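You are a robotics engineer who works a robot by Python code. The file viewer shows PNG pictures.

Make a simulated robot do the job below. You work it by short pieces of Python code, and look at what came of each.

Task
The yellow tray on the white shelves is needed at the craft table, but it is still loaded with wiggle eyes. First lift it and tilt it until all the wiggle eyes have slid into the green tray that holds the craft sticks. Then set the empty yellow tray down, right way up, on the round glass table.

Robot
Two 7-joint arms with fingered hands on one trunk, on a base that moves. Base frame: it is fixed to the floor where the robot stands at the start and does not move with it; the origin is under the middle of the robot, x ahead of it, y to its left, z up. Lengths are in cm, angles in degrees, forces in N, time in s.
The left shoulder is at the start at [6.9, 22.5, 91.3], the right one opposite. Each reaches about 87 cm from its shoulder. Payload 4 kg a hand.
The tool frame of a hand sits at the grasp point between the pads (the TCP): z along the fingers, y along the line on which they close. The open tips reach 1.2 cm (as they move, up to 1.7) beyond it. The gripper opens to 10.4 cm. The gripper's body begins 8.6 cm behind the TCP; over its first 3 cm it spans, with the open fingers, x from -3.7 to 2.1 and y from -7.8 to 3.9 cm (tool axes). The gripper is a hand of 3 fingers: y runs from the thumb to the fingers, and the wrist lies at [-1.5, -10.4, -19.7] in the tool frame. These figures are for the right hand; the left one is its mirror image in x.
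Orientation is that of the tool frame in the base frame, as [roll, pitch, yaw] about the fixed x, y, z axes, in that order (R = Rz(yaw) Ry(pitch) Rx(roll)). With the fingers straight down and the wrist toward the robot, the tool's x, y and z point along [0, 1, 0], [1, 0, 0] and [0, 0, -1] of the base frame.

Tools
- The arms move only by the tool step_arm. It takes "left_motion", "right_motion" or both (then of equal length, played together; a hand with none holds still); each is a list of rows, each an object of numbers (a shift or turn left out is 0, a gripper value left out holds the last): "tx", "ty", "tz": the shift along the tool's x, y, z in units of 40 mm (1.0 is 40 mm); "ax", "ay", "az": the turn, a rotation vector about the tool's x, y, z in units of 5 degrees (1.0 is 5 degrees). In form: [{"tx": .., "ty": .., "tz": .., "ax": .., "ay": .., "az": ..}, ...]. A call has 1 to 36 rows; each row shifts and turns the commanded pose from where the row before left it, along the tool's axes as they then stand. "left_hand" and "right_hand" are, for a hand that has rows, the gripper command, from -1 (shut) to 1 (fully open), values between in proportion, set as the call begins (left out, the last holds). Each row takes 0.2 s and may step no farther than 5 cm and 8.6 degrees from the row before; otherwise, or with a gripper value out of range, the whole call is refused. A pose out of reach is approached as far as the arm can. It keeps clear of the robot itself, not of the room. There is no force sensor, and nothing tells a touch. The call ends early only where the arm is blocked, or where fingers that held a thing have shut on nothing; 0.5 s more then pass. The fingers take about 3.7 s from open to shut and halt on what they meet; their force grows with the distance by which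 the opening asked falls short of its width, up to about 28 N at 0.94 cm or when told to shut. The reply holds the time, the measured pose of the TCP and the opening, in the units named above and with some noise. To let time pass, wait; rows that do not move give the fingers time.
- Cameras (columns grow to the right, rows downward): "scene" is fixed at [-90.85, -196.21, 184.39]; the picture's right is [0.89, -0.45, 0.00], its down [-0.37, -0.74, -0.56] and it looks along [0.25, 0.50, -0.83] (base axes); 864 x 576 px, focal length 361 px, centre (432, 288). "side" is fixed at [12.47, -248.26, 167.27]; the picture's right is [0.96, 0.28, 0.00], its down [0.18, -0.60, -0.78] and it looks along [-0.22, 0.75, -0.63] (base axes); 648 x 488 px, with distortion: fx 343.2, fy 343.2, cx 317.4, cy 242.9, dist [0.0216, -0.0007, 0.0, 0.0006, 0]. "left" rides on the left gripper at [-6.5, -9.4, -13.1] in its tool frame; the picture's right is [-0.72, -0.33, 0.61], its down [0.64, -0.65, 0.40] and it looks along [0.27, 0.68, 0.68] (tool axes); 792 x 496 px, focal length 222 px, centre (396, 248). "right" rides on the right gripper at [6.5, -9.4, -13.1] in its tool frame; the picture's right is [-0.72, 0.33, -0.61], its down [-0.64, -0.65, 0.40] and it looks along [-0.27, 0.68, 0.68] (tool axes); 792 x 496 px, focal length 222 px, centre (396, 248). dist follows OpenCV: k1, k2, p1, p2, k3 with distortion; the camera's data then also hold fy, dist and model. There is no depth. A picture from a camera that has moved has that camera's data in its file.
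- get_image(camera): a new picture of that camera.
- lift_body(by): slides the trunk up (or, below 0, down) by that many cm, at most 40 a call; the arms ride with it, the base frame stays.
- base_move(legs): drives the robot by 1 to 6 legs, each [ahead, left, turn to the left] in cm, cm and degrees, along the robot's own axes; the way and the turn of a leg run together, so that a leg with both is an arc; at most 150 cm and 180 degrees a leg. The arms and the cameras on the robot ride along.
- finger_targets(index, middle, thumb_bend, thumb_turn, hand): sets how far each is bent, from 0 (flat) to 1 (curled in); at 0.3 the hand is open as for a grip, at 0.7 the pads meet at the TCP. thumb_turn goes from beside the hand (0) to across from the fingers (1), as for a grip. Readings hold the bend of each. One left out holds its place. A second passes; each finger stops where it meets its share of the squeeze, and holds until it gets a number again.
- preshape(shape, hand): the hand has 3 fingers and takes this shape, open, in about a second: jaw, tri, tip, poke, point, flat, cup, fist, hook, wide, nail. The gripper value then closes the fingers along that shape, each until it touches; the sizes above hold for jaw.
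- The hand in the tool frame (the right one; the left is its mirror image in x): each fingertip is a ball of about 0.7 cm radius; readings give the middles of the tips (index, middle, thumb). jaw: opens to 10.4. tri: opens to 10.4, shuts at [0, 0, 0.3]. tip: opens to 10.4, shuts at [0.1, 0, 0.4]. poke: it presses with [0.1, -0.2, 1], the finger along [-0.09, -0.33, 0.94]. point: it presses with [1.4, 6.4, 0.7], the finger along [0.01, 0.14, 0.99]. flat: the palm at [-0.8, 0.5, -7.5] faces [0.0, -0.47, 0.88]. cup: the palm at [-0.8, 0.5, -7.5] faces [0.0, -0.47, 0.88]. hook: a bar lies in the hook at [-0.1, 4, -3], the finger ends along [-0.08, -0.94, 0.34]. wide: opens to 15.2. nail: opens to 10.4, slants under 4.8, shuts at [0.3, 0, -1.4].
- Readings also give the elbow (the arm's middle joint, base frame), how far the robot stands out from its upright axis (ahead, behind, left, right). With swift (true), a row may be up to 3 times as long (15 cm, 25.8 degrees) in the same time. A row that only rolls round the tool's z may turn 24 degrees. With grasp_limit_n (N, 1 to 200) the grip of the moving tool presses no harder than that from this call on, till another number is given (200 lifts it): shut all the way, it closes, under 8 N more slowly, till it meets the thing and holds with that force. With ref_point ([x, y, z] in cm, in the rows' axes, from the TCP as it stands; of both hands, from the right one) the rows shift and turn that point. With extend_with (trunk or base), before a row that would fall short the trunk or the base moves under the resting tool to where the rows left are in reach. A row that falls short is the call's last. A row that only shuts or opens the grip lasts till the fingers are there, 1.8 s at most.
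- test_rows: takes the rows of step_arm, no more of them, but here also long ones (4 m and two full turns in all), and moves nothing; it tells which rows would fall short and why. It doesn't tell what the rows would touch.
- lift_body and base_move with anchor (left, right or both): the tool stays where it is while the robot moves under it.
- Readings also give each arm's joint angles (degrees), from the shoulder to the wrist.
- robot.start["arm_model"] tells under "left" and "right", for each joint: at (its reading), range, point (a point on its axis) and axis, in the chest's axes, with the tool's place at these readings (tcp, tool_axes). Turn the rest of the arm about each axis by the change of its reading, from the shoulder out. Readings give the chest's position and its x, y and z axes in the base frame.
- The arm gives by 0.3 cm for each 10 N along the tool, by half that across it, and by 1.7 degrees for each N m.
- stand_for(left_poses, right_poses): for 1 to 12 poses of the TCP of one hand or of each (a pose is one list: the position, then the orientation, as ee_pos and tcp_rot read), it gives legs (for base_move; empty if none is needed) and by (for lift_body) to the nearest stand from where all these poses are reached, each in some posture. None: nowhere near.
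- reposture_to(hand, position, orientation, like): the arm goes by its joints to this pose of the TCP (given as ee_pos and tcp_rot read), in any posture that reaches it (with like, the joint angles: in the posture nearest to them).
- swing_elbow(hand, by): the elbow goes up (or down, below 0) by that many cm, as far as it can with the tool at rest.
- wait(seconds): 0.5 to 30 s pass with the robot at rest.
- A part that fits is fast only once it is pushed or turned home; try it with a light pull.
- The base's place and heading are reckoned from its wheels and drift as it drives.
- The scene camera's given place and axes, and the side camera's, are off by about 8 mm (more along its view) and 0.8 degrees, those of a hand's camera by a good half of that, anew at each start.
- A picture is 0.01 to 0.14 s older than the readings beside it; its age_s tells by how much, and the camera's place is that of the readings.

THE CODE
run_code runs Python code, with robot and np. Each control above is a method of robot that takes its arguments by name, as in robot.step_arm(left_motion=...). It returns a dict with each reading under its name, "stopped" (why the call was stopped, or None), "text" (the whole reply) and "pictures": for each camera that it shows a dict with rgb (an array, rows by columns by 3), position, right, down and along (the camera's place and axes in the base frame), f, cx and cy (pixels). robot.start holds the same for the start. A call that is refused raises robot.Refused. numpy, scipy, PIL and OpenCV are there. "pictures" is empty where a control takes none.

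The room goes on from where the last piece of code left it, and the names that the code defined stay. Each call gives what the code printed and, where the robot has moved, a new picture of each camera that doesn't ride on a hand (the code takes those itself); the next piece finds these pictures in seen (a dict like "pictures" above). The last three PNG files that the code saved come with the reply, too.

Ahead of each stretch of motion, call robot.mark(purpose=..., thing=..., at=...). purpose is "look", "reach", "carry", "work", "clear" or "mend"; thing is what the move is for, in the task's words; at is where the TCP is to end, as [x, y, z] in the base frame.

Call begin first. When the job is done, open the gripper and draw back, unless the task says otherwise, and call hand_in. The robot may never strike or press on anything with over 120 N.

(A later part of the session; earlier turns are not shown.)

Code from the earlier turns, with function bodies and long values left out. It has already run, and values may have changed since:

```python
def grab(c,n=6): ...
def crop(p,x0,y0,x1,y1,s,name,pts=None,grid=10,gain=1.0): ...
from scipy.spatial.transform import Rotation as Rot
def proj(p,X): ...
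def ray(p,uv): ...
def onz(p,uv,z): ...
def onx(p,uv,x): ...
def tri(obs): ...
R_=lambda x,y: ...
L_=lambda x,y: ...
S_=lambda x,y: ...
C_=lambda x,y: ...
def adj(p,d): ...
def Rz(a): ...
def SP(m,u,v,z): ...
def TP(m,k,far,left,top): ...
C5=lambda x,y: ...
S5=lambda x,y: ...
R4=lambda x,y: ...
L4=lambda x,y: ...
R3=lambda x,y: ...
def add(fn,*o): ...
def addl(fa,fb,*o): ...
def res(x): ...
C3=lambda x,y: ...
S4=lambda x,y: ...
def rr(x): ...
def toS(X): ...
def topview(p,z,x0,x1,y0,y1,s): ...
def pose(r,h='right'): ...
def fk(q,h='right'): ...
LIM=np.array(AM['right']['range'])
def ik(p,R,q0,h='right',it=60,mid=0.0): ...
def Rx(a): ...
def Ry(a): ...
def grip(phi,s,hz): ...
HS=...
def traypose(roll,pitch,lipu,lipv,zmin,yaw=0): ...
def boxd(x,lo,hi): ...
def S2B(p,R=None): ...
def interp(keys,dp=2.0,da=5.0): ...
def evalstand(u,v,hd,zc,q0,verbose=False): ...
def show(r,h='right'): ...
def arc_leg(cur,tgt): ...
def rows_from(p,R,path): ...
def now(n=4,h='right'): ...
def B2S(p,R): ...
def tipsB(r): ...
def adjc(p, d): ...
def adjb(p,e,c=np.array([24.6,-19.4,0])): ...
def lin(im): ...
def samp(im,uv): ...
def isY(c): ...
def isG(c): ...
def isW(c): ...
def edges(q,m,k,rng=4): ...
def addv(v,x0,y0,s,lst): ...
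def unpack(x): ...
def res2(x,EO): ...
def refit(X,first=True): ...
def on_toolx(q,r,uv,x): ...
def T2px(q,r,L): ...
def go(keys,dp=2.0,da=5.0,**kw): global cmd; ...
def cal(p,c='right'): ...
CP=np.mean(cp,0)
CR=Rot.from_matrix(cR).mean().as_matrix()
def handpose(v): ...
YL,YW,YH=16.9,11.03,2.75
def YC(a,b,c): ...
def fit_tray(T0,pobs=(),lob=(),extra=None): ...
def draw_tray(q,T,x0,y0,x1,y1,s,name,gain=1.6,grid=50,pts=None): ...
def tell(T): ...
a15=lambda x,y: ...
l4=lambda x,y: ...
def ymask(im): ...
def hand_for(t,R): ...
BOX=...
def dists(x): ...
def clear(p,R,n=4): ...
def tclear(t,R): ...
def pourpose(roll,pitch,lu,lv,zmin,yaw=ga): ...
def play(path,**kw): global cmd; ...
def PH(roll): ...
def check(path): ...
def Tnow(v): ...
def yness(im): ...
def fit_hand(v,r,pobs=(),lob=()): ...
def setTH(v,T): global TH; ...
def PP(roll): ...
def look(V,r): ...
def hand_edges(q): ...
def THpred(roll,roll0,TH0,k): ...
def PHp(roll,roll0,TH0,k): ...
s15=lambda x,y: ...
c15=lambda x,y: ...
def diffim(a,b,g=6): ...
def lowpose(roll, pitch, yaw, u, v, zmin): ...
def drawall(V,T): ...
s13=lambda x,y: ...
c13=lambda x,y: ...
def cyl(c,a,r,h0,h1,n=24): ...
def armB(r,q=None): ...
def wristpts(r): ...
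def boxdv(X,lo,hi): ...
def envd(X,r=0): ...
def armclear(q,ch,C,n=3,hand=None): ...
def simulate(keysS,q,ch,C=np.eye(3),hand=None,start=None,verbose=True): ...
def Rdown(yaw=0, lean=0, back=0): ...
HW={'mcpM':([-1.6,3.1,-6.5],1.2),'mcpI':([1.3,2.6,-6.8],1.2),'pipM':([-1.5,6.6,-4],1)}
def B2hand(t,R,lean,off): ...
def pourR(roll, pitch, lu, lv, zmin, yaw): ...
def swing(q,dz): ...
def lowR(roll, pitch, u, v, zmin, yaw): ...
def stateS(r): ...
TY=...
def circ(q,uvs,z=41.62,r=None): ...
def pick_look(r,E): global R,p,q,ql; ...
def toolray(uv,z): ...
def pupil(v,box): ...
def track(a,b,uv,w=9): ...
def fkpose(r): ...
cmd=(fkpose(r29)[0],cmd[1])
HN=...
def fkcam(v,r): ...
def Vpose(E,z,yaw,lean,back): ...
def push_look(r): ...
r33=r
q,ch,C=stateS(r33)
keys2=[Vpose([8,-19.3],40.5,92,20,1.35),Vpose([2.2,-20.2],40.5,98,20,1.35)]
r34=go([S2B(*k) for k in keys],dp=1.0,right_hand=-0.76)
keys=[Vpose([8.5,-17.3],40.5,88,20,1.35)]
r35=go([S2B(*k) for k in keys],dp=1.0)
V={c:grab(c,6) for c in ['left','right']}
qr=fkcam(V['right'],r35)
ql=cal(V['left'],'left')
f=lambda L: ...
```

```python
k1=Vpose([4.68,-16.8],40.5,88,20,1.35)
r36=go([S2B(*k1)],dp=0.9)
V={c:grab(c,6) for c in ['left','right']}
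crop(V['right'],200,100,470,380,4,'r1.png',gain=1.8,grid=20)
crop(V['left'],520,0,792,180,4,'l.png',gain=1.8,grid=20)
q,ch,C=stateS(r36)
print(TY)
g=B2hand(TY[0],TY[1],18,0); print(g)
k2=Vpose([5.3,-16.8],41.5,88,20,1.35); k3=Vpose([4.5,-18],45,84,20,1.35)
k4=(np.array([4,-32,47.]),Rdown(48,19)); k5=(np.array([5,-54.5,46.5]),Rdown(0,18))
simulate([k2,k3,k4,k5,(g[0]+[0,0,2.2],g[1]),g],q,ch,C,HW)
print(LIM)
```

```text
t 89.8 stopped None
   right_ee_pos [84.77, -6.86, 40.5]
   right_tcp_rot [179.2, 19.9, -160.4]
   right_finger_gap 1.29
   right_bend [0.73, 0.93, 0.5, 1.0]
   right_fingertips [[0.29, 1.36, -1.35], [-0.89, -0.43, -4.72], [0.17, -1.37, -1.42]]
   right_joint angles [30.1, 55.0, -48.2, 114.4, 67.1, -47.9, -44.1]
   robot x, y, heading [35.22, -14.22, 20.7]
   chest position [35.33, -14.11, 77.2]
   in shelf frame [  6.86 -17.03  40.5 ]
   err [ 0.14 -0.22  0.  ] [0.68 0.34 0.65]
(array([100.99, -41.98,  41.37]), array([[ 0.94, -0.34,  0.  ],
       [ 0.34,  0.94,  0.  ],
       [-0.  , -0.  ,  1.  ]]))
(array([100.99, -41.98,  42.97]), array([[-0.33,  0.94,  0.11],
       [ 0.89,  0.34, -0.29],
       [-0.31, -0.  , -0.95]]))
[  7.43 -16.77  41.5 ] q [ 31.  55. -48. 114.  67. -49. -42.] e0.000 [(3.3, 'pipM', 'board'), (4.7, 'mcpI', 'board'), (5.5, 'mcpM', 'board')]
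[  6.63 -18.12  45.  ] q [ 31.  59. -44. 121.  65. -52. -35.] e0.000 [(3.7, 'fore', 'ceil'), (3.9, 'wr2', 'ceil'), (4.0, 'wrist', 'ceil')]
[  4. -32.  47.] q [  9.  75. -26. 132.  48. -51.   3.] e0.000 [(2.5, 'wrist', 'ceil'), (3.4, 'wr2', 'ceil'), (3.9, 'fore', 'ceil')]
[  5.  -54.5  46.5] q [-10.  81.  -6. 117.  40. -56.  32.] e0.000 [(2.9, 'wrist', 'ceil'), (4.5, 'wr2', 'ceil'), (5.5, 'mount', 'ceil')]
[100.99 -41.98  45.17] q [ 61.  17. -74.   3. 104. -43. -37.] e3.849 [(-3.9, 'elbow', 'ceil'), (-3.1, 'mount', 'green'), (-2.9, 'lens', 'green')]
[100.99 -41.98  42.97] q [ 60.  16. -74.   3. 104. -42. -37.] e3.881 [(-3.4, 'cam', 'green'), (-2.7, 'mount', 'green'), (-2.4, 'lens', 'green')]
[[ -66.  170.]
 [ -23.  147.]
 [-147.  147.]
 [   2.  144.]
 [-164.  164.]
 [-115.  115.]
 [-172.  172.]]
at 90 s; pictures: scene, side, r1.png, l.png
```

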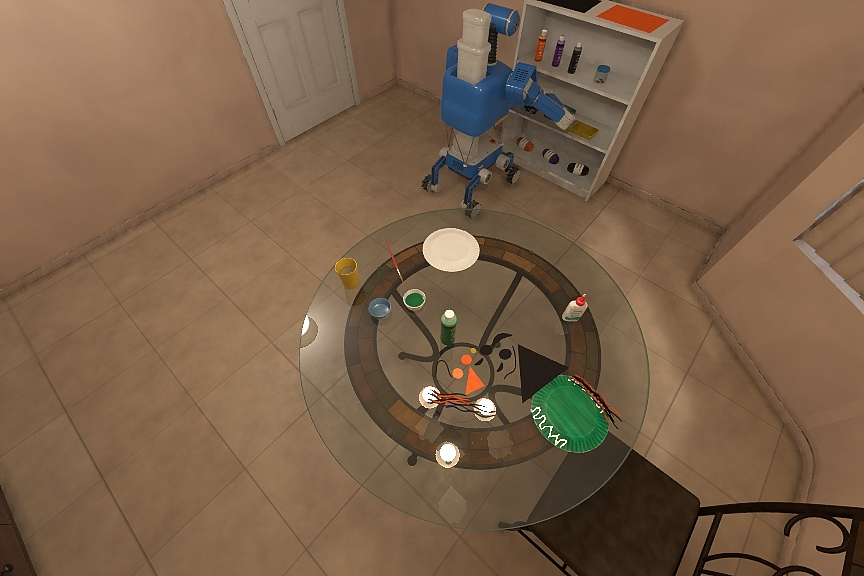

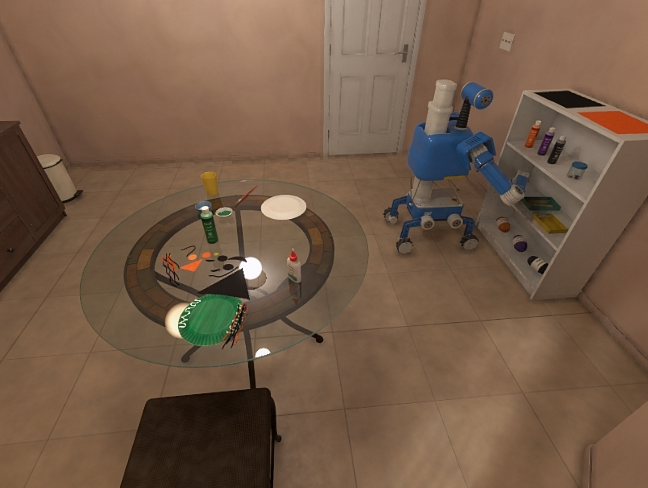

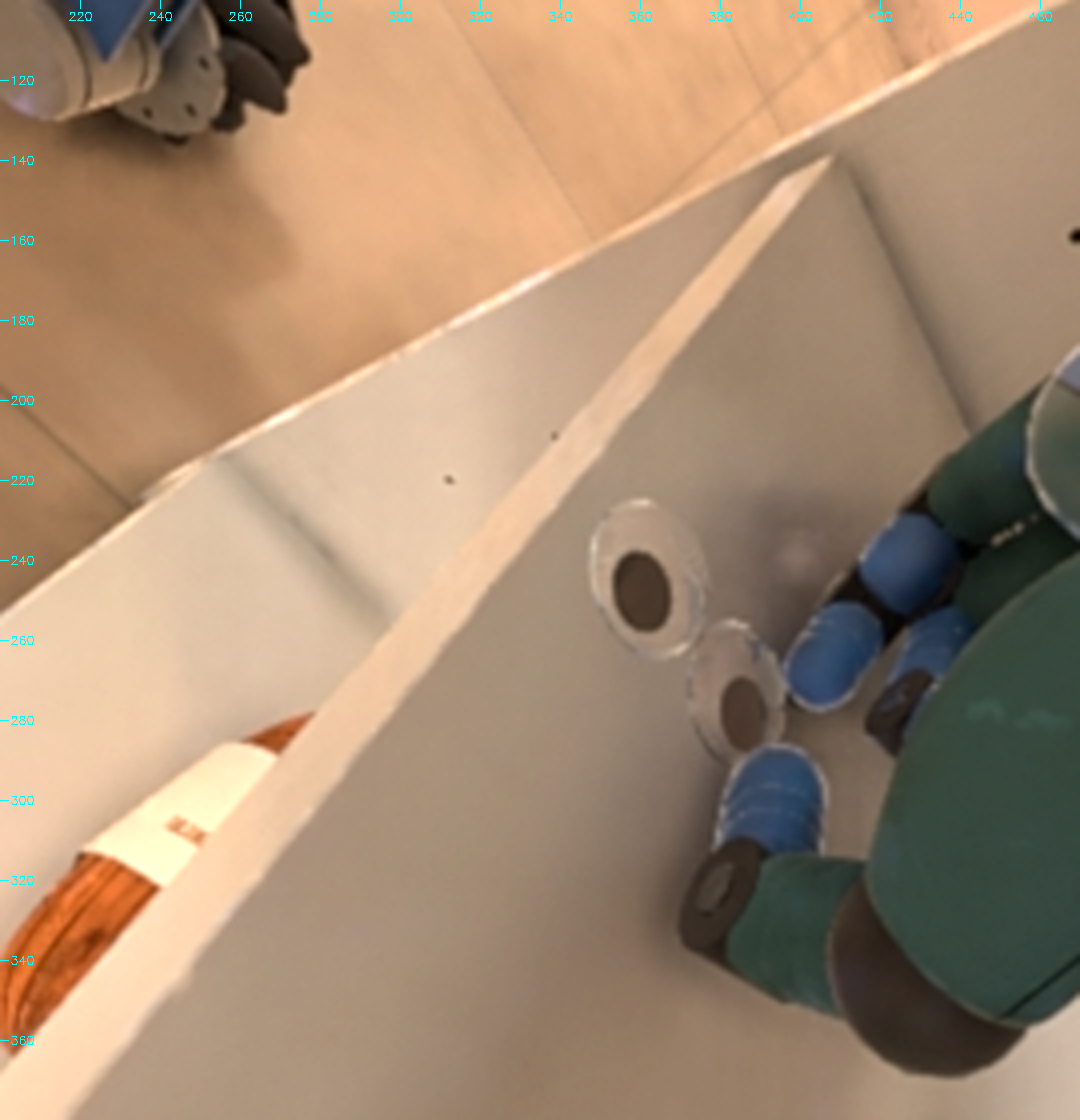

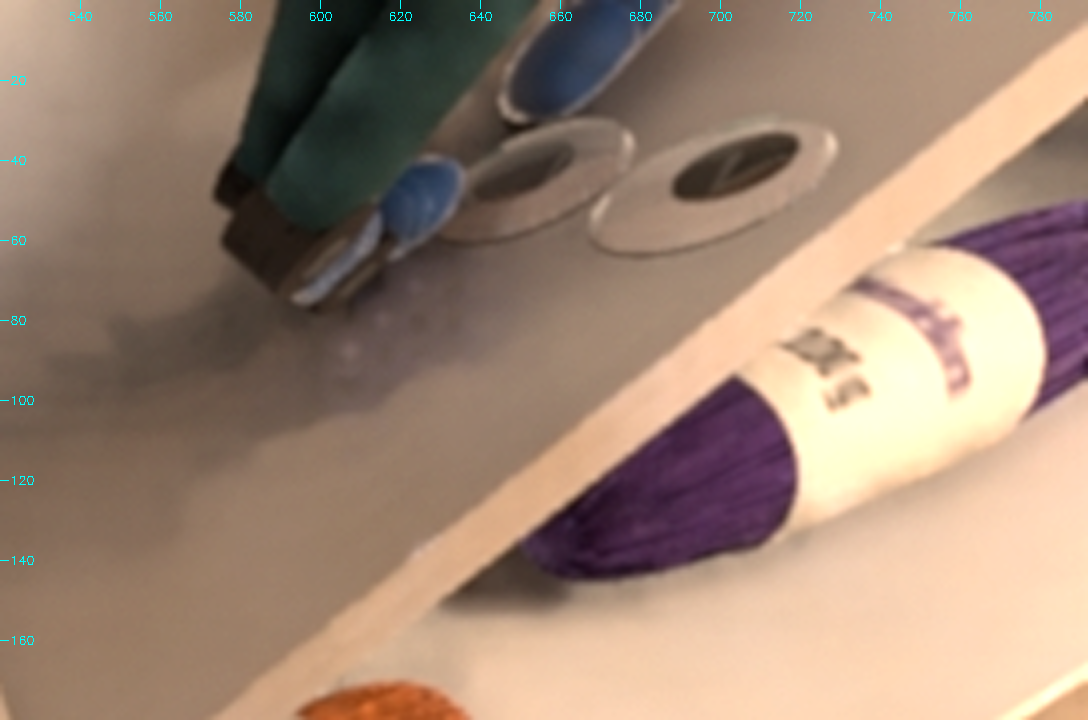

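```python
TYS=B2S(*TY); g=B2hand(TYS[0],TYS[1],18,0)
robot.mark(purpose='reach',thing='yellow tray',at=[float(x) for x in S2B(g[0])])
k5=(np.array([5.5,-55,46.5]),Rdown(-1,18))
path=interp([cmd,S2B(*k2)],0.8,5)+interp([S2B(*k2),S2B(*k3)],2,5)+interp([S2B(*k) for k in (k3,k4,k5)],3,6)
print(len(path))
r37=play(path,grasp_limit_n=200)
r38=robot.preshape(shape='wide',hand='right'); show(r38)
V={c:grab(c,6) for c in ['left','right','side']}
qr=fkcam(V['right'],r38)
draw_tray(qr,TY,0,0,792,496,1.6,'r0.png',gain=1.6)
crop(V['left'],520,0,792,180,4,'l.png',gain=1.8,grid=20)
```

```text
20
t 95.0 stopped None
   right_ee_pos [97.57, -42.88, 46.11]
   right_tcp_rot [-180.0, 17.7, 110.6]
   right_finger_gap 1.27
   right_bend [0.73, 0.93, 0.5, 1.0]
   right_fingertips [[0.29, 1.36, -1.35], [-0.89, -0.43, -4.72], [0.17, -1.37, -1.42]]
   right_joint angles [-7.3, 80.6, -7.2, 114.5, 41.3, -55.5, 31.0]
   robot x, y, heading [35.22, -14.22, 20.7]
   chest position [35.36, -14.26, 77.05]
   in shelf frame [  5.75 -55.24  46.11]
   err [ 0.32 -0.13 -0.39] [0.28 0.1  0.37]
t 95.9 stopped None
   right_ee_pos [97.58, -42.88, 46.1]
   right_tcp_rot [-180.0, 17.7, 110.6]
   right_finger_gap 14.77
   right_bend [0.21, 0.18, 0.0, 1.0]
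   right_fingertips [[0.32, 7.5, -0.92], [-1.17, 8.18, -1.15], [0.01, -8.17, -1.16]]
   right_joint angles [-7.3, 80.6, -7.2, 114.5, 41.3, -55.5, 31.0]
   robot x, y, heading [35.22, -14.22, 20.7]
   chest position [35.36, -14.26, 77.05]
   in shelf frame [  5.76 -55.24  46.1 ]
at 96 s; pictures: scene, side, r0.png, l.png
```

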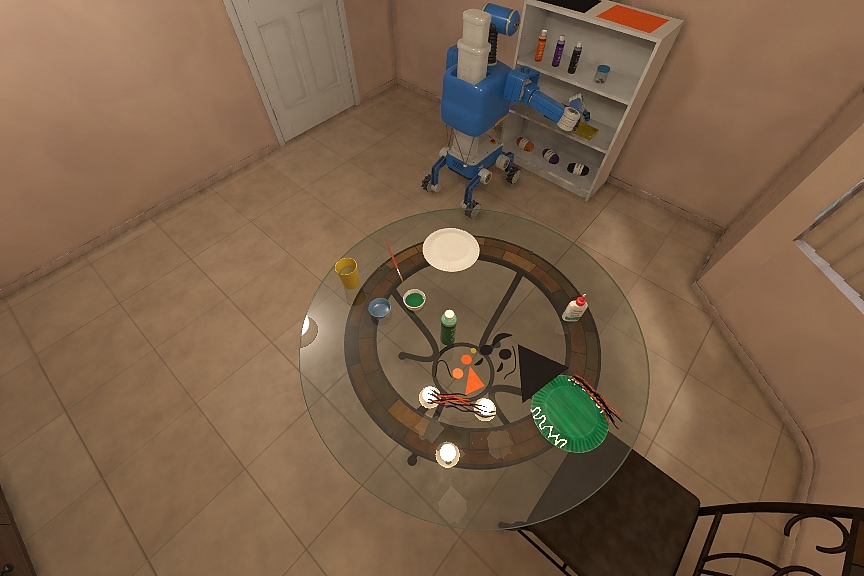

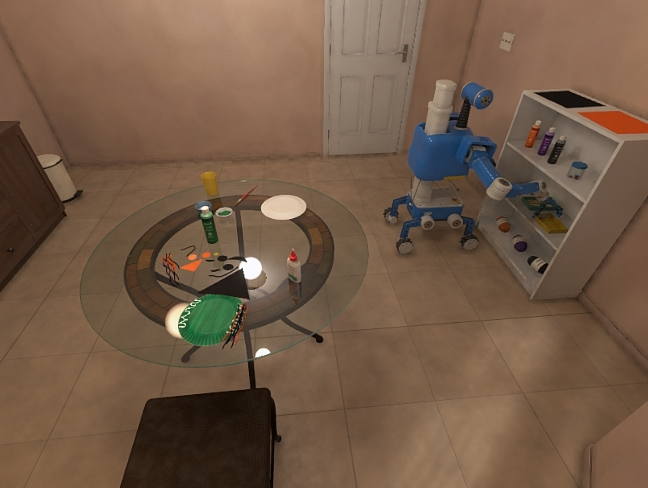

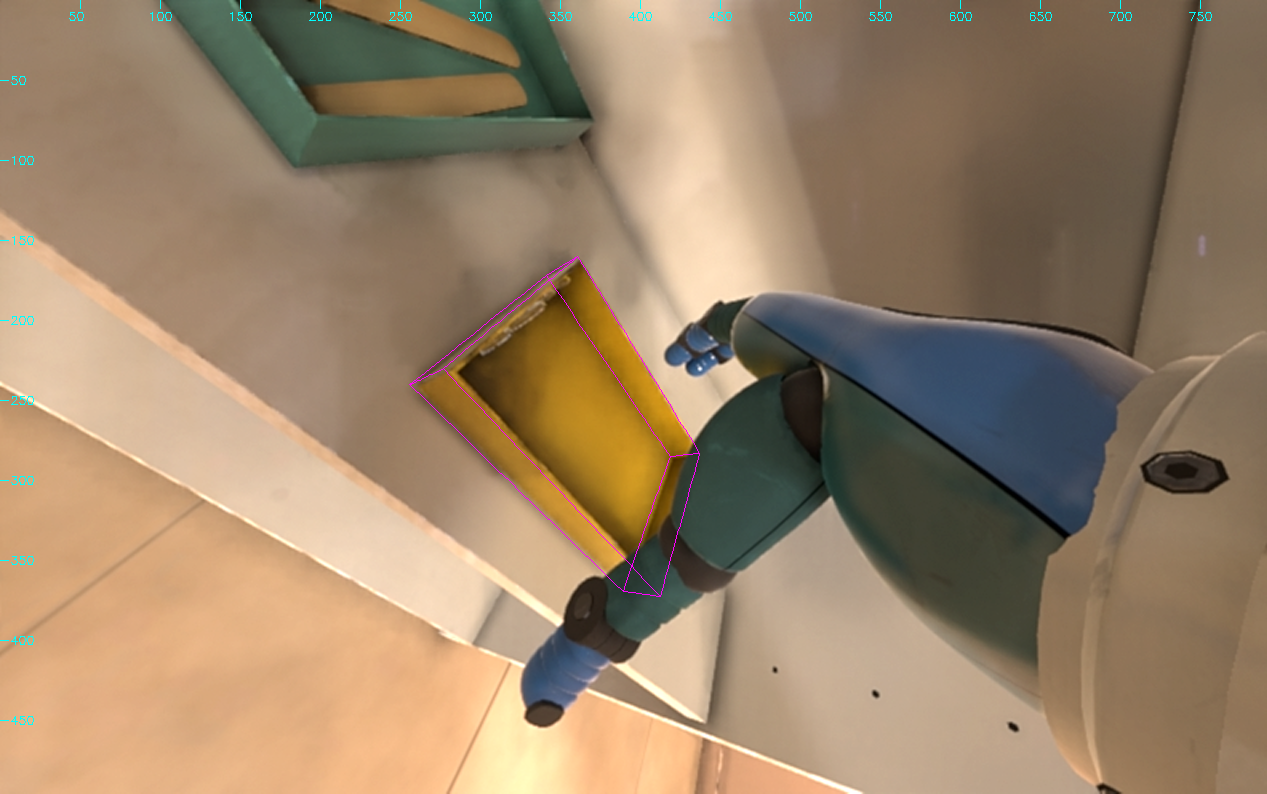

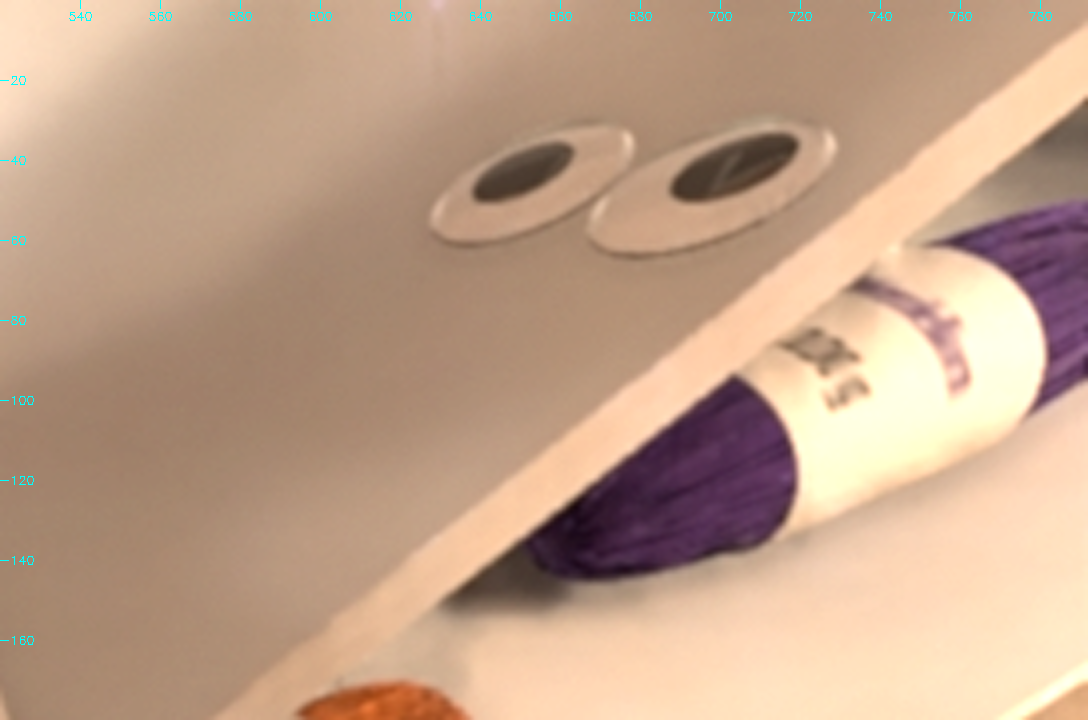

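```python
crop(qr,245,145,455,385,5,'r1.png',gain=1.8,grid=10)
crop(qr,280,155,375,245,11,'r2.png',gain=2.2,grid=10)
print(toS(fkpose(r38)[0]), YW,YL,YH, HW, HN, HS.keys())
```

```text
[  5.79 -55.25  46.32] 11.03 16.9 2.75 {'mcpM': ([-1.6, 3.1, -6.5], 1.2), 'mcpI': ([1.3, 2.6, -6.8], 1.2), 'pipM': ([-1.5, 6.6, -4], 1)} {'mcpM': ([-1.6, 3.1, -6.5], 1.2), 'mcpI': ([1.3, 2.6, -6.8], 1.2), 'pipI': ([0.8, 4.6, -3.5], 1), 'pipM': ([-1.3, 3, -2.5], 1), 'mcpT': ([0, -4.5, -4.7], 1.3), 'ipT': ([0, -3.4, -2.3], 0.9)} dict_keys(['wrist', 'mount', 'cam', 'knI', 'knM', 'pipI', 'pipM', 'thenar', 'lens'])
at 96 s; pictures: r1.png, r2.png
```

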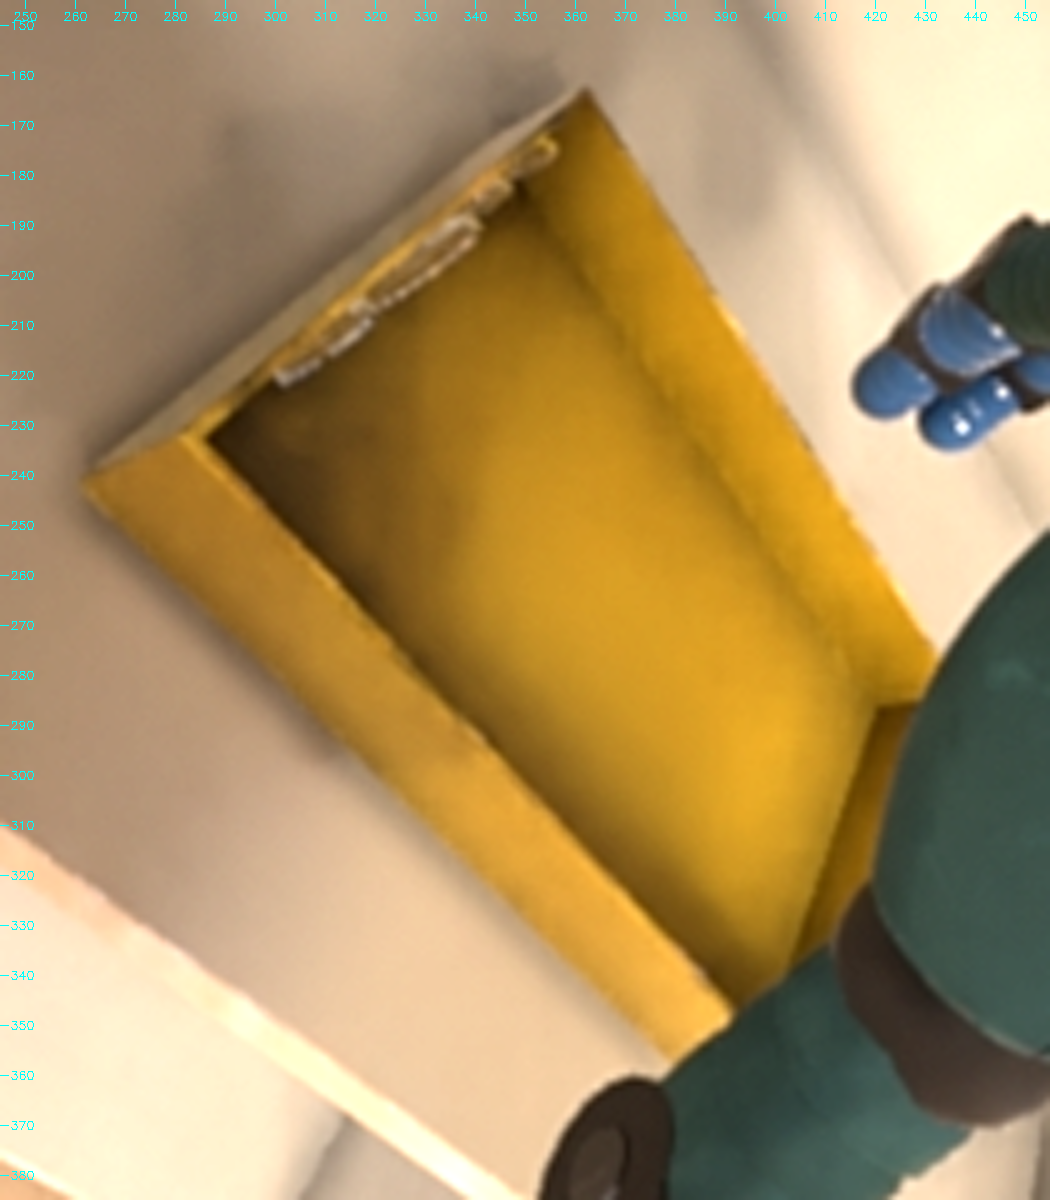

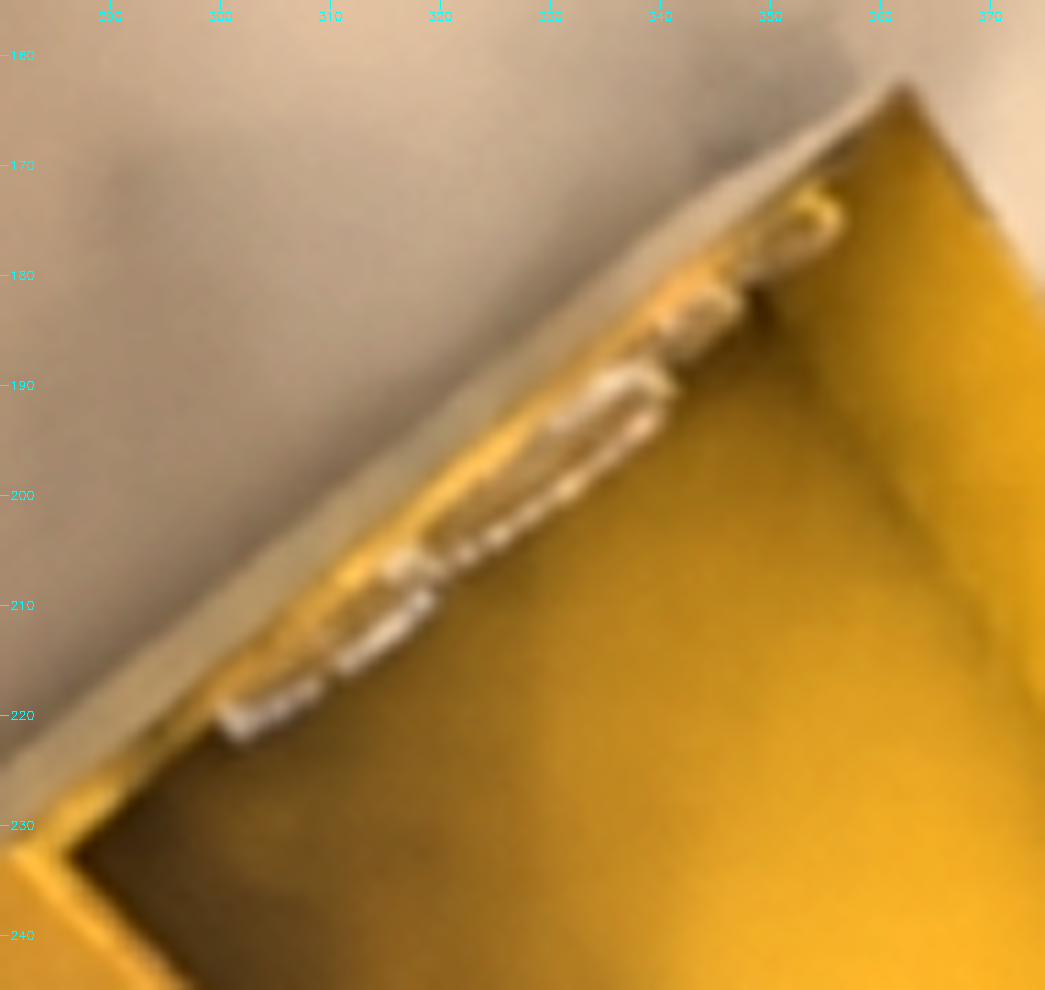

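```python
f=lambda x,y:np.array([245+x/5,145+y/5])
pobs=[(qr,f(588,88),YC(1,1,1)),(qr,f(182,432),YC(-1,1,1)),(qr,f(80,486),YC(-1,1,0))]
lob=[(qr,f(670,1060),YC(-1,1,0),YC(-1,-1,0)),(qr,f(735,1012),YC(-1,1,1)+[.25,0,0],YC(-1,-1,1)+[.25,0,0]),(qr,f(935,650),YC(1,1,1),YC(1,-1,1))]
pobs.append((qr,f(877,706),YC(1,-1,0)+[-.25,.25,.25]))
TY2=fit_tray(TY,pobs,lob,lambda t,R:[R[2,0]*200,R[2,1]*200,(t[2]-41.3)*3])
TYS=B2S(*TY2); print(TYS[0],Rot.from_matrix(TYS[1]).as_euler('xyz',degrees=True))
for uv in [(300,222),(309,217),(319,208),(340,190),(347,182),(356,174)]: print(uv,toS(onz(qr,uv,42.6)))
q,ch,C=stateS(r38)
g=B2hand(TYS[0],TYS[1],18,0)
q1,_=simulate([(g[0]+[0,0,2.2],g[1]),g,(g[0]+[-1,0,2],g[1])],q,ch,C,HW)
PK=[(25,-4,5,-55,43,0),(55,-6,7,-47,43.5,-2),(70,-4,9,-40,44.7,-4),(82,0,13,-34,44.7,-7),(92,3,14.5,-31.5,44.6,-7),(110,9,14.5,-31.5,44.6,-7),(125,15,14.5,-31.5,45,-7),(140,24,14.5,-31.5,45.5,-7)]
simulate([B2hand(*lowR(*k),18,0) for k in PK],q1,ch,C,HW)
for k in PK: print(k,tclear(*lowR(*k)))
```

```text
res [ 0.5   0.18  0.09  0.53 -0.36 -0.48 -0.71 -0.16 -0.71  0.82  0.32  0.01 -0.27 -0.02]
[  9.42 -55.93  41.29] [-0.08 -0.   -1.35]
(300, 222) [  6.53 -47.9   42.6 ]
(309, 217) [  7.42 -48.08  42.6 ]
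(319, 208) [  8.72 -48.1   42.6 ]
(340, 190) [ 11.9  -48.22  42.6 ]
(347, 182) [ 13.31 -48.14  42.6 ]
(356, 174) [ 15.13 -48.18  42.6 ]
[  9.42 -55.93  45.09] q [  3.  76. -14. 107.  40. -57.  27.] e0.000 [(2.1, 'wrist', 'ceil'), (3.6, 'wr2', 'ceil'), (4.3, 'fore', 'ceil')]
[  9.42 -55.93  42.89] q [  3.  73. -16. 105.  37. -55.  27.] e0.000 [(3.3, 'wrist', 'ceil'), (4.7, 'pipM', 'board'), (4.7, 'wr2', 'ceil')]
[  8.42 -55.93  44.89] q [  0.  77. -13. 109.  40. -56.  28.] e0.000 [(2.6, 'wrist', 'ceil'), (4.2, 'wr2', 'ceil'), (5.0, 'fore', 'ceil')]
[  4.82 -46.86  48.39] q [-16.  79.   3. 119.  62. -44.  30.] e0.000 [(2.0, 'wrist', 'ceil'), (3.4, 'wr2', 'ceil'), (4.6, 'mount', 'ceil')]
[  6.55 -41.19  51.87] q [-14.  70.   6. 112.  96. -40.  15.] e0.000 [(3.4, 'wrist', 'ceil'), (4.2, 'mount', 'ceil'), (4.2, 'wr2', 'ceil')]
[  8.75 -36.    53.55] q [ -6.  64.   1. 110. 101. -40.  19.] e0.000 [(3.0, 'cam', 'ceil'), (3.7, 'wrist', 'ceil'), (4.4, 'wr2', 'ceil')]
[ 13.28 -31.7   53.29] q [  4.  56.  -7. 104. 102. -37.  25.] e0.000 [(2.2, 'cam', 'ceil'), (3.9, 'wrist', 'ceil'), (4.5, 'lens', 'ceil')]
[ 15.04 -30.71  53.36] q [  6.  50.  -6.  97. 109. -40.  21.] e0.000 [(3.2, 'cam', 'ceil'), (5.7, 'lens', 'ceil'), (5.7, 'pipM', 'back')]
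[ 15.57 -33.45  53.69] q [  6.  41.  -0.  88. 123. -47.  17.] e0.000 [(4.9, 'cam', 'ceil'), (5.5, 'pipM', 'back'), (5.9, 'pipM', 'green')]
[ 15.97 -35.61  53.75] q [  5.  36.   3.  83. 130. -49.  19.] e0.000 [(4.1, 'fore', 'board'), (4.1, 'wrist', 'board'), (4.3, 'mount', 'board')]
[ 16.35 -37.5   53.51] q [  2.  33.   4.  83. 135. -44.  28.] e0.000 [(1.2, 'wrist', 'board'), (2.0, 'mount', 'board'), (2.5, 'pipM', 'green')]
(25, -4, 5, -55, 43, 0) {'board': 1.5, 'ceil': 18.1, 'side': 36.5, 'back': 17.1, 'rside': 23.0, 'green': 5.7}
(55, -6, 7, -47, 43.5, -2) {'board': 2.0, 'ceil': 11.5, 'side': 32.8, 'back': 15.1, 'rside': 30.8, 'green': 4.5}
(70, -4, 9, -40, 44.7, -4) {'board': 3.2, 'ceil': 9.3, 'side': 29.2, 'back': 13.1, 'rside': 37.6, 'green': 0.8}
(82, 0, 13, -34, 44.7, -7) {'board': 3.2, 'ceil': 9.7, 'side': 26.3, 'back': 8.7, 'rside': 43.3, 'green': 0.5}
(92, 3, 14.5, -31.5, 44.6, -7) {'board': 3.1, 'ceil': 9.4, 'side': 26.1, 'back': 6.7, 'rside': 45.1, 'green': 0.4}
(110, 9, 14.5, -31.5, 44.6, -7) {'board': 3.1, 'ceil': 8.6, 'side': 26.3, 'back': 5.7, 'rside': 39.8, 'green': 0.4}
(125, 15, 14.5, -31.5, 45, -7) {'board': 3.5, 'ceil': 8.7, 'side': 26.7, 'back': 5.0, 'rside': 35.8, 'green': 0.8}
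(140, 24, 14.5, -31.5, 45.5, -7) {'board': 4.0, 'ceil': 9.7, 'side': 27.2, 'back': 4.4, 'rside': 32.5, 'green': 1.3}
at 96 s; pictures: none, as the robot has not moved
```

```python
off=toS(fkpose(r38)[0])-toS(cmd[0]); print(off)
gp=g[0]+[0,0,-0.12]-off; gR=Rz(-0.3)@g[1]
keys=[(gp+[-0.6,0.1,2.4],gR),(gp+[0,0,1.4],gR),(gp,gR)]
r39=go([S2B(*k) for k in keys],dp=1.2,right_hand=0.85)
V={c:grab(c,4) for c in ['right']}
qr=fkcam(V['right'],r39)
draw_tray(qr,TY2,200,60,560,460,2.6,'r0.png',gain=1.6)
p,R=fkpose(r39); print([ (TY2[1].T@(p+R@t-TY2[0])).round(2) for t in np.array(r39['right_fingertips'])])
```

```text
[ 0.29 -0.25 -0.18]
t 97.5 stopped None
   right_ee_pos [101.25, -42.2, 42.46]
   right_tcp_rot [-179.7, 17.7, 110.1]
   right_finger_gap 14.02
   right_bend [0.19, 0.2, 0.0, 1.0]
   right_fingertips [[0.56, 7.71, -0.97], [-1.11, 7.7, -0.79], [0.01, -7.8, -0.97]]
   right_joint angles [2.7, 73.0, -15.6, 104.9, 37.9, -55.0, 26.7]
   robot x, y, heading [35.22, -14.22, 20.7]
   chest position [35.37, -14.26, 77.05]
   in shelf frame [  9.43 -55.94  42.46]
   err [ 0.37 -0.13 -0.49] [0.26 0.4  0.43]
[array([7.66, 0.8 , 2.06]), array([ 7.65, -0.85,  2.39]), array([-7.85,  0.24,  2.27])]
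at 98 s; pictures: scene, side, r0.png
```

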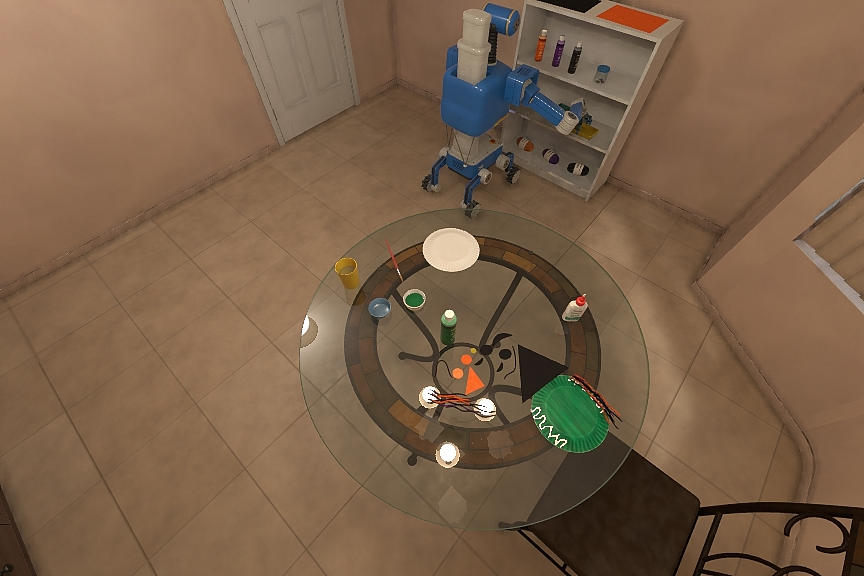

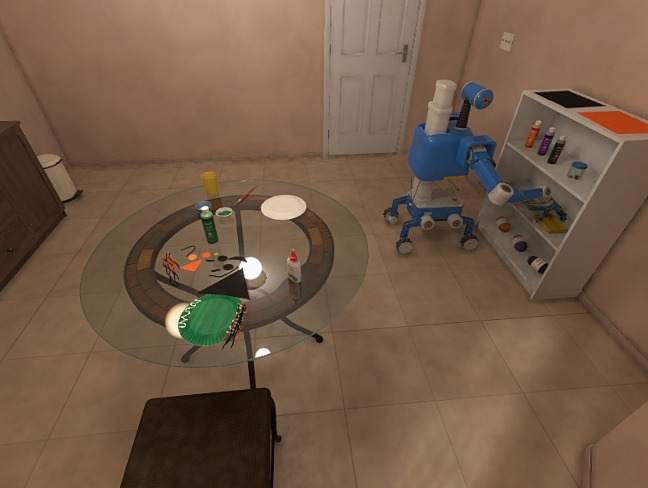

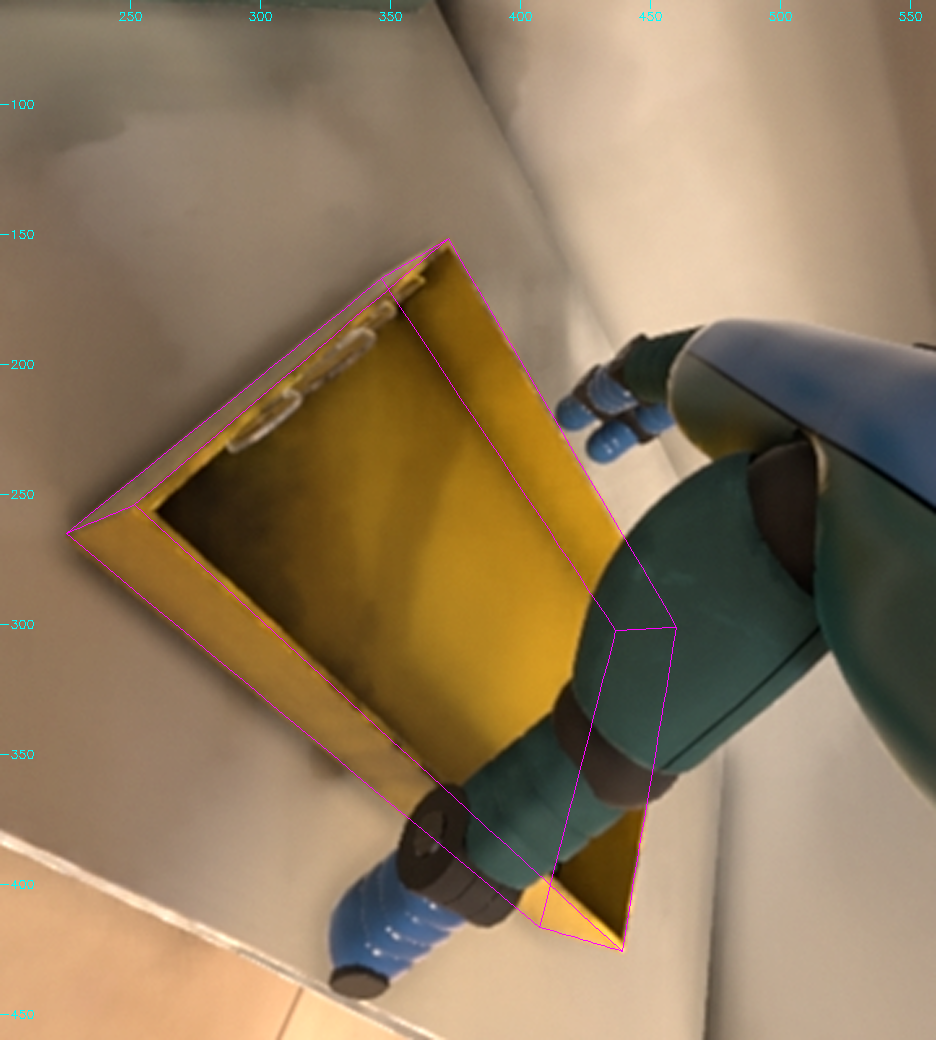

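```python
r40=robot.step_arm(right_motion=[{}],right_hand=-1,grasp_limit_n=16); show(r40); print(r40['text'][:300])
V={c:grab(c,4) for c in ['right']}
qr=fkcam(V['right'],r40)
draw_tray(qr,TY2,200,60,560,460,2.6,'r0.png',gain=1.6)
p,R=fkpose(r40); print([ (TY2[1].T@(p+R@t-TY2[0])).round(2) for t in np.array(r40['right_fingertips'])])
```

```text
t 99.9 stopped None
   right_ee_pos [101.15, -42.17, 42.71]
   right_tcp_rot [-179.5, 17.6, 110.2]
   right_finger_gap 10.82
   right_bend [0.28, 0.31, 0.38, 0.97]
   right_fingertips [[0.61, 6.21, 0.17], [-1.06, 5.71, 0.36], [-0.01, -6.32, -0.06]]
   right_joint angles [2.9, 73.2, -15.6, 105.0, 38.4, -55.2, 26.4]
   robot x, y, heading [35.22, -14.22, 20.7]
   chest position [35.33, -14.23, 77.05]
   in shelf frame [  9.35 -55.87  42.71]
time_s: 99.9
left_ee_pos: [68.47, 14.69, 45.31]
left_tcp_rot: [-179.8, 0.0, 110.6]
left_finger_gap: 10.37
left_shape: jaw
left_bend: [0.3, 0.3, 0.3, 0.97]
left_fingertips: [[-0.58, 5.75, 0.28], [1.09, 5.88, 0.46], [-0.14, -5.95, 0.26]]
left_joint angles: [-4.0, 8.9, -17.2, 140.1, -4.0, -98.5, 17.2]

[array([6.17, 0.62, 1.18]), array([ 5.68, -1.03,  1.5 ]), array([-6.36,  0.02,  1.65])]
at 100 s; pictures: scene, side, r0.png
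```

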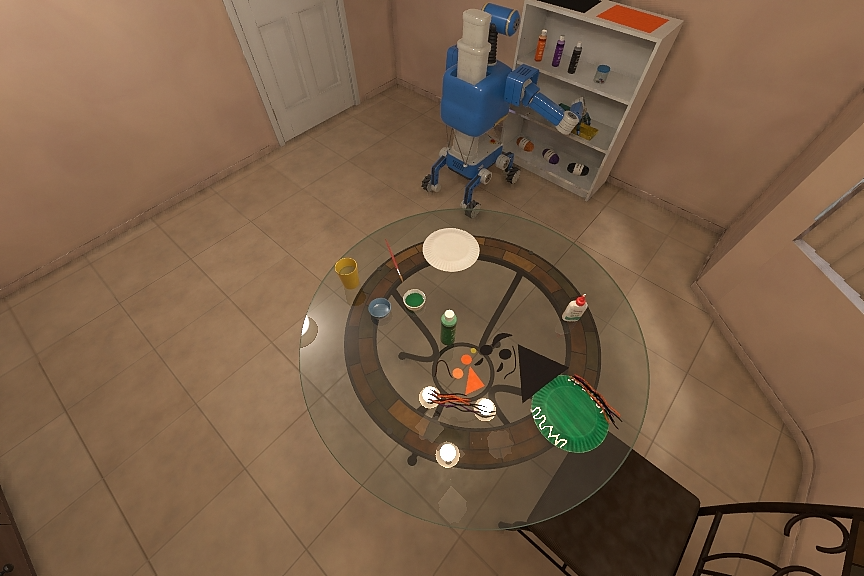

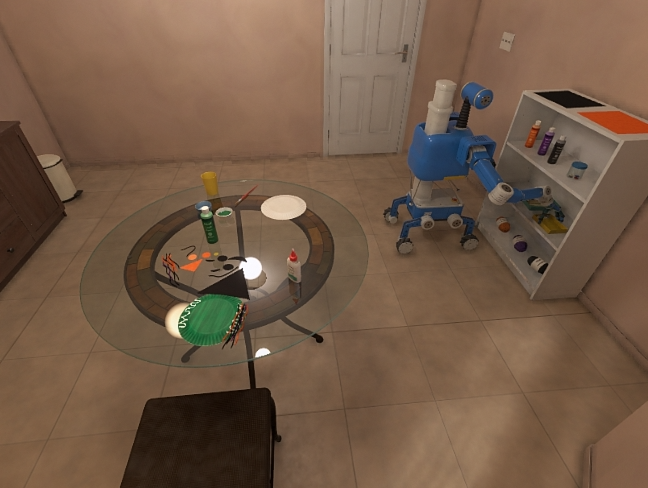

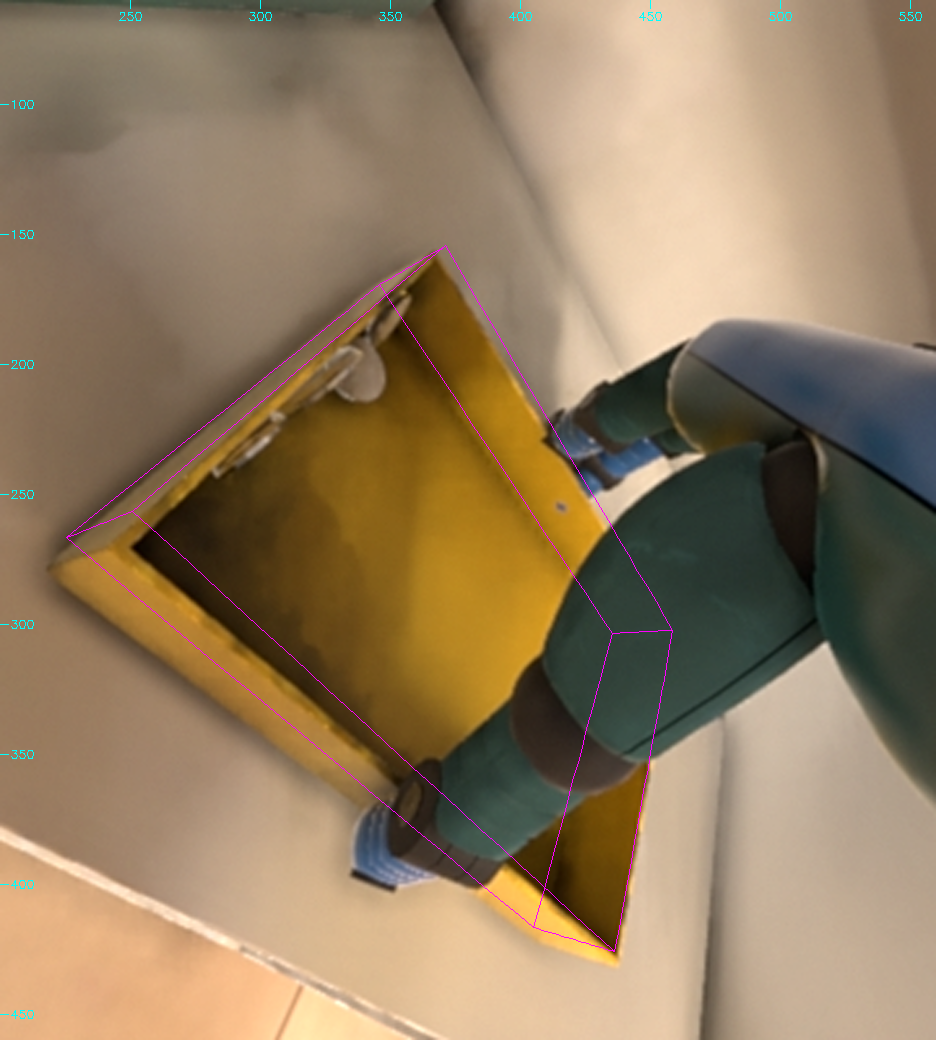

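```python
V40=grab('right',8); qr=fkcam(V40,r40)
crop(qr,205,145,465,445,4,'r1.png',gain=1.8,grid=20)
crop(qr,270,155,375,255,10,'r2.png',gain=2.2,grid=10)
print(HS,BOX,CP,CR); print(r40['text'])
```

```text
{'wrist': (array([ -1.5, -10.4, -19.7]), 6.3), 'mount': (array([ -1.5 ,  -6.48, -14.52]), 5.0), 'cam': (array([  7.1 , -11.06, -15.4 ]), 2.3), 'knI': (array([ 1.2,  2.6, -6.5]), 1.5), 'knM': (array([-1.6,  2.6, -6.5]), 1.5), 'pipI': (array([ 0.8,  3.6, -2.4]), 1.0), 'pipM': (array([-1.3,  4.6, -2. ]), 1.0), 'thenar': (array([ 0. , -3.6, -7. ]), 2), 'lens': (array([  6.6,  -9.8, -13.6]), 1.0)} {'board': ([0, -80, 39.7], [29, 0, 41.5]), 'ceil': ([0, -80, 71.5], [29, 0, 73.4]), 'side': ([0, -2, 0], [29, 0, 106]), 'back': ([27.8, -80, 0], [29, 0, 106]), 'rside': ([0, -80, 0], [29, -78, 106])} [  6.46  -9.38 -13.08] [[-0.72 -0.64 -0.27]
 [ 0.33 -0.65  0.68]
 [-0.61  0.4   0.68]]
time_s: 99.9
left_ee_pos: [68.47, 14.69, 45.31]
left_tcp_rot: [-179.8, 0.0, 110.6]
left_finger_gap: 10.37
left_shape: jaw
left_bend: [0.3, 0.3, 0.3, 0.97]
left_fingertips: [[-0.58, 5.75, 0.28], [1.09, 5.88, 0.46], [-0.14, -5.95, 0.26]]
left_joint angles: [-4.0, 8.9, -17.2, 140.1, -4.0, -98.5, 17.2]
left_elbow: [32.79, 13.33, 45.46]
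right_ee_pos: [101.15, -42.17, 42.71]
right_tcp_rot: [-179.5, 17.6, 110.2]
right_finger_gap: 10.82
right_shape: wide
right_bend: [0.28, 0.31, 0.38, 0.97]
right_fingertips: [[0.61, 6.21, 0.17], [-1.06, 5.71, 0.36], [-0.01, -6.32, -0.06]]
right_joint angles: [2.9, 73.2, -15.6, 105.0, 38.4, -55.2, 26.4]
right_elbow: [63.78, -59.77, 67.13]
right joints allow a turn about the tool's z of: [220.0, -190.0]
trunk travel left (down, up): [-18.8, 75.2]
robot x, y, heading: [35.22, -14.22, 20.7]
stands out: [59.5, 34.3, 32.7, 60.1]
chest position: [35.33, -14.23, 77.05]
chest axes: [[0.9359, 0.3524, -0.0011], [-0.3524, 0.9359, 0.001], [0.0014, -0.0006, 1.0]]
at 100 s; pictures: r1.png, r2.png
```

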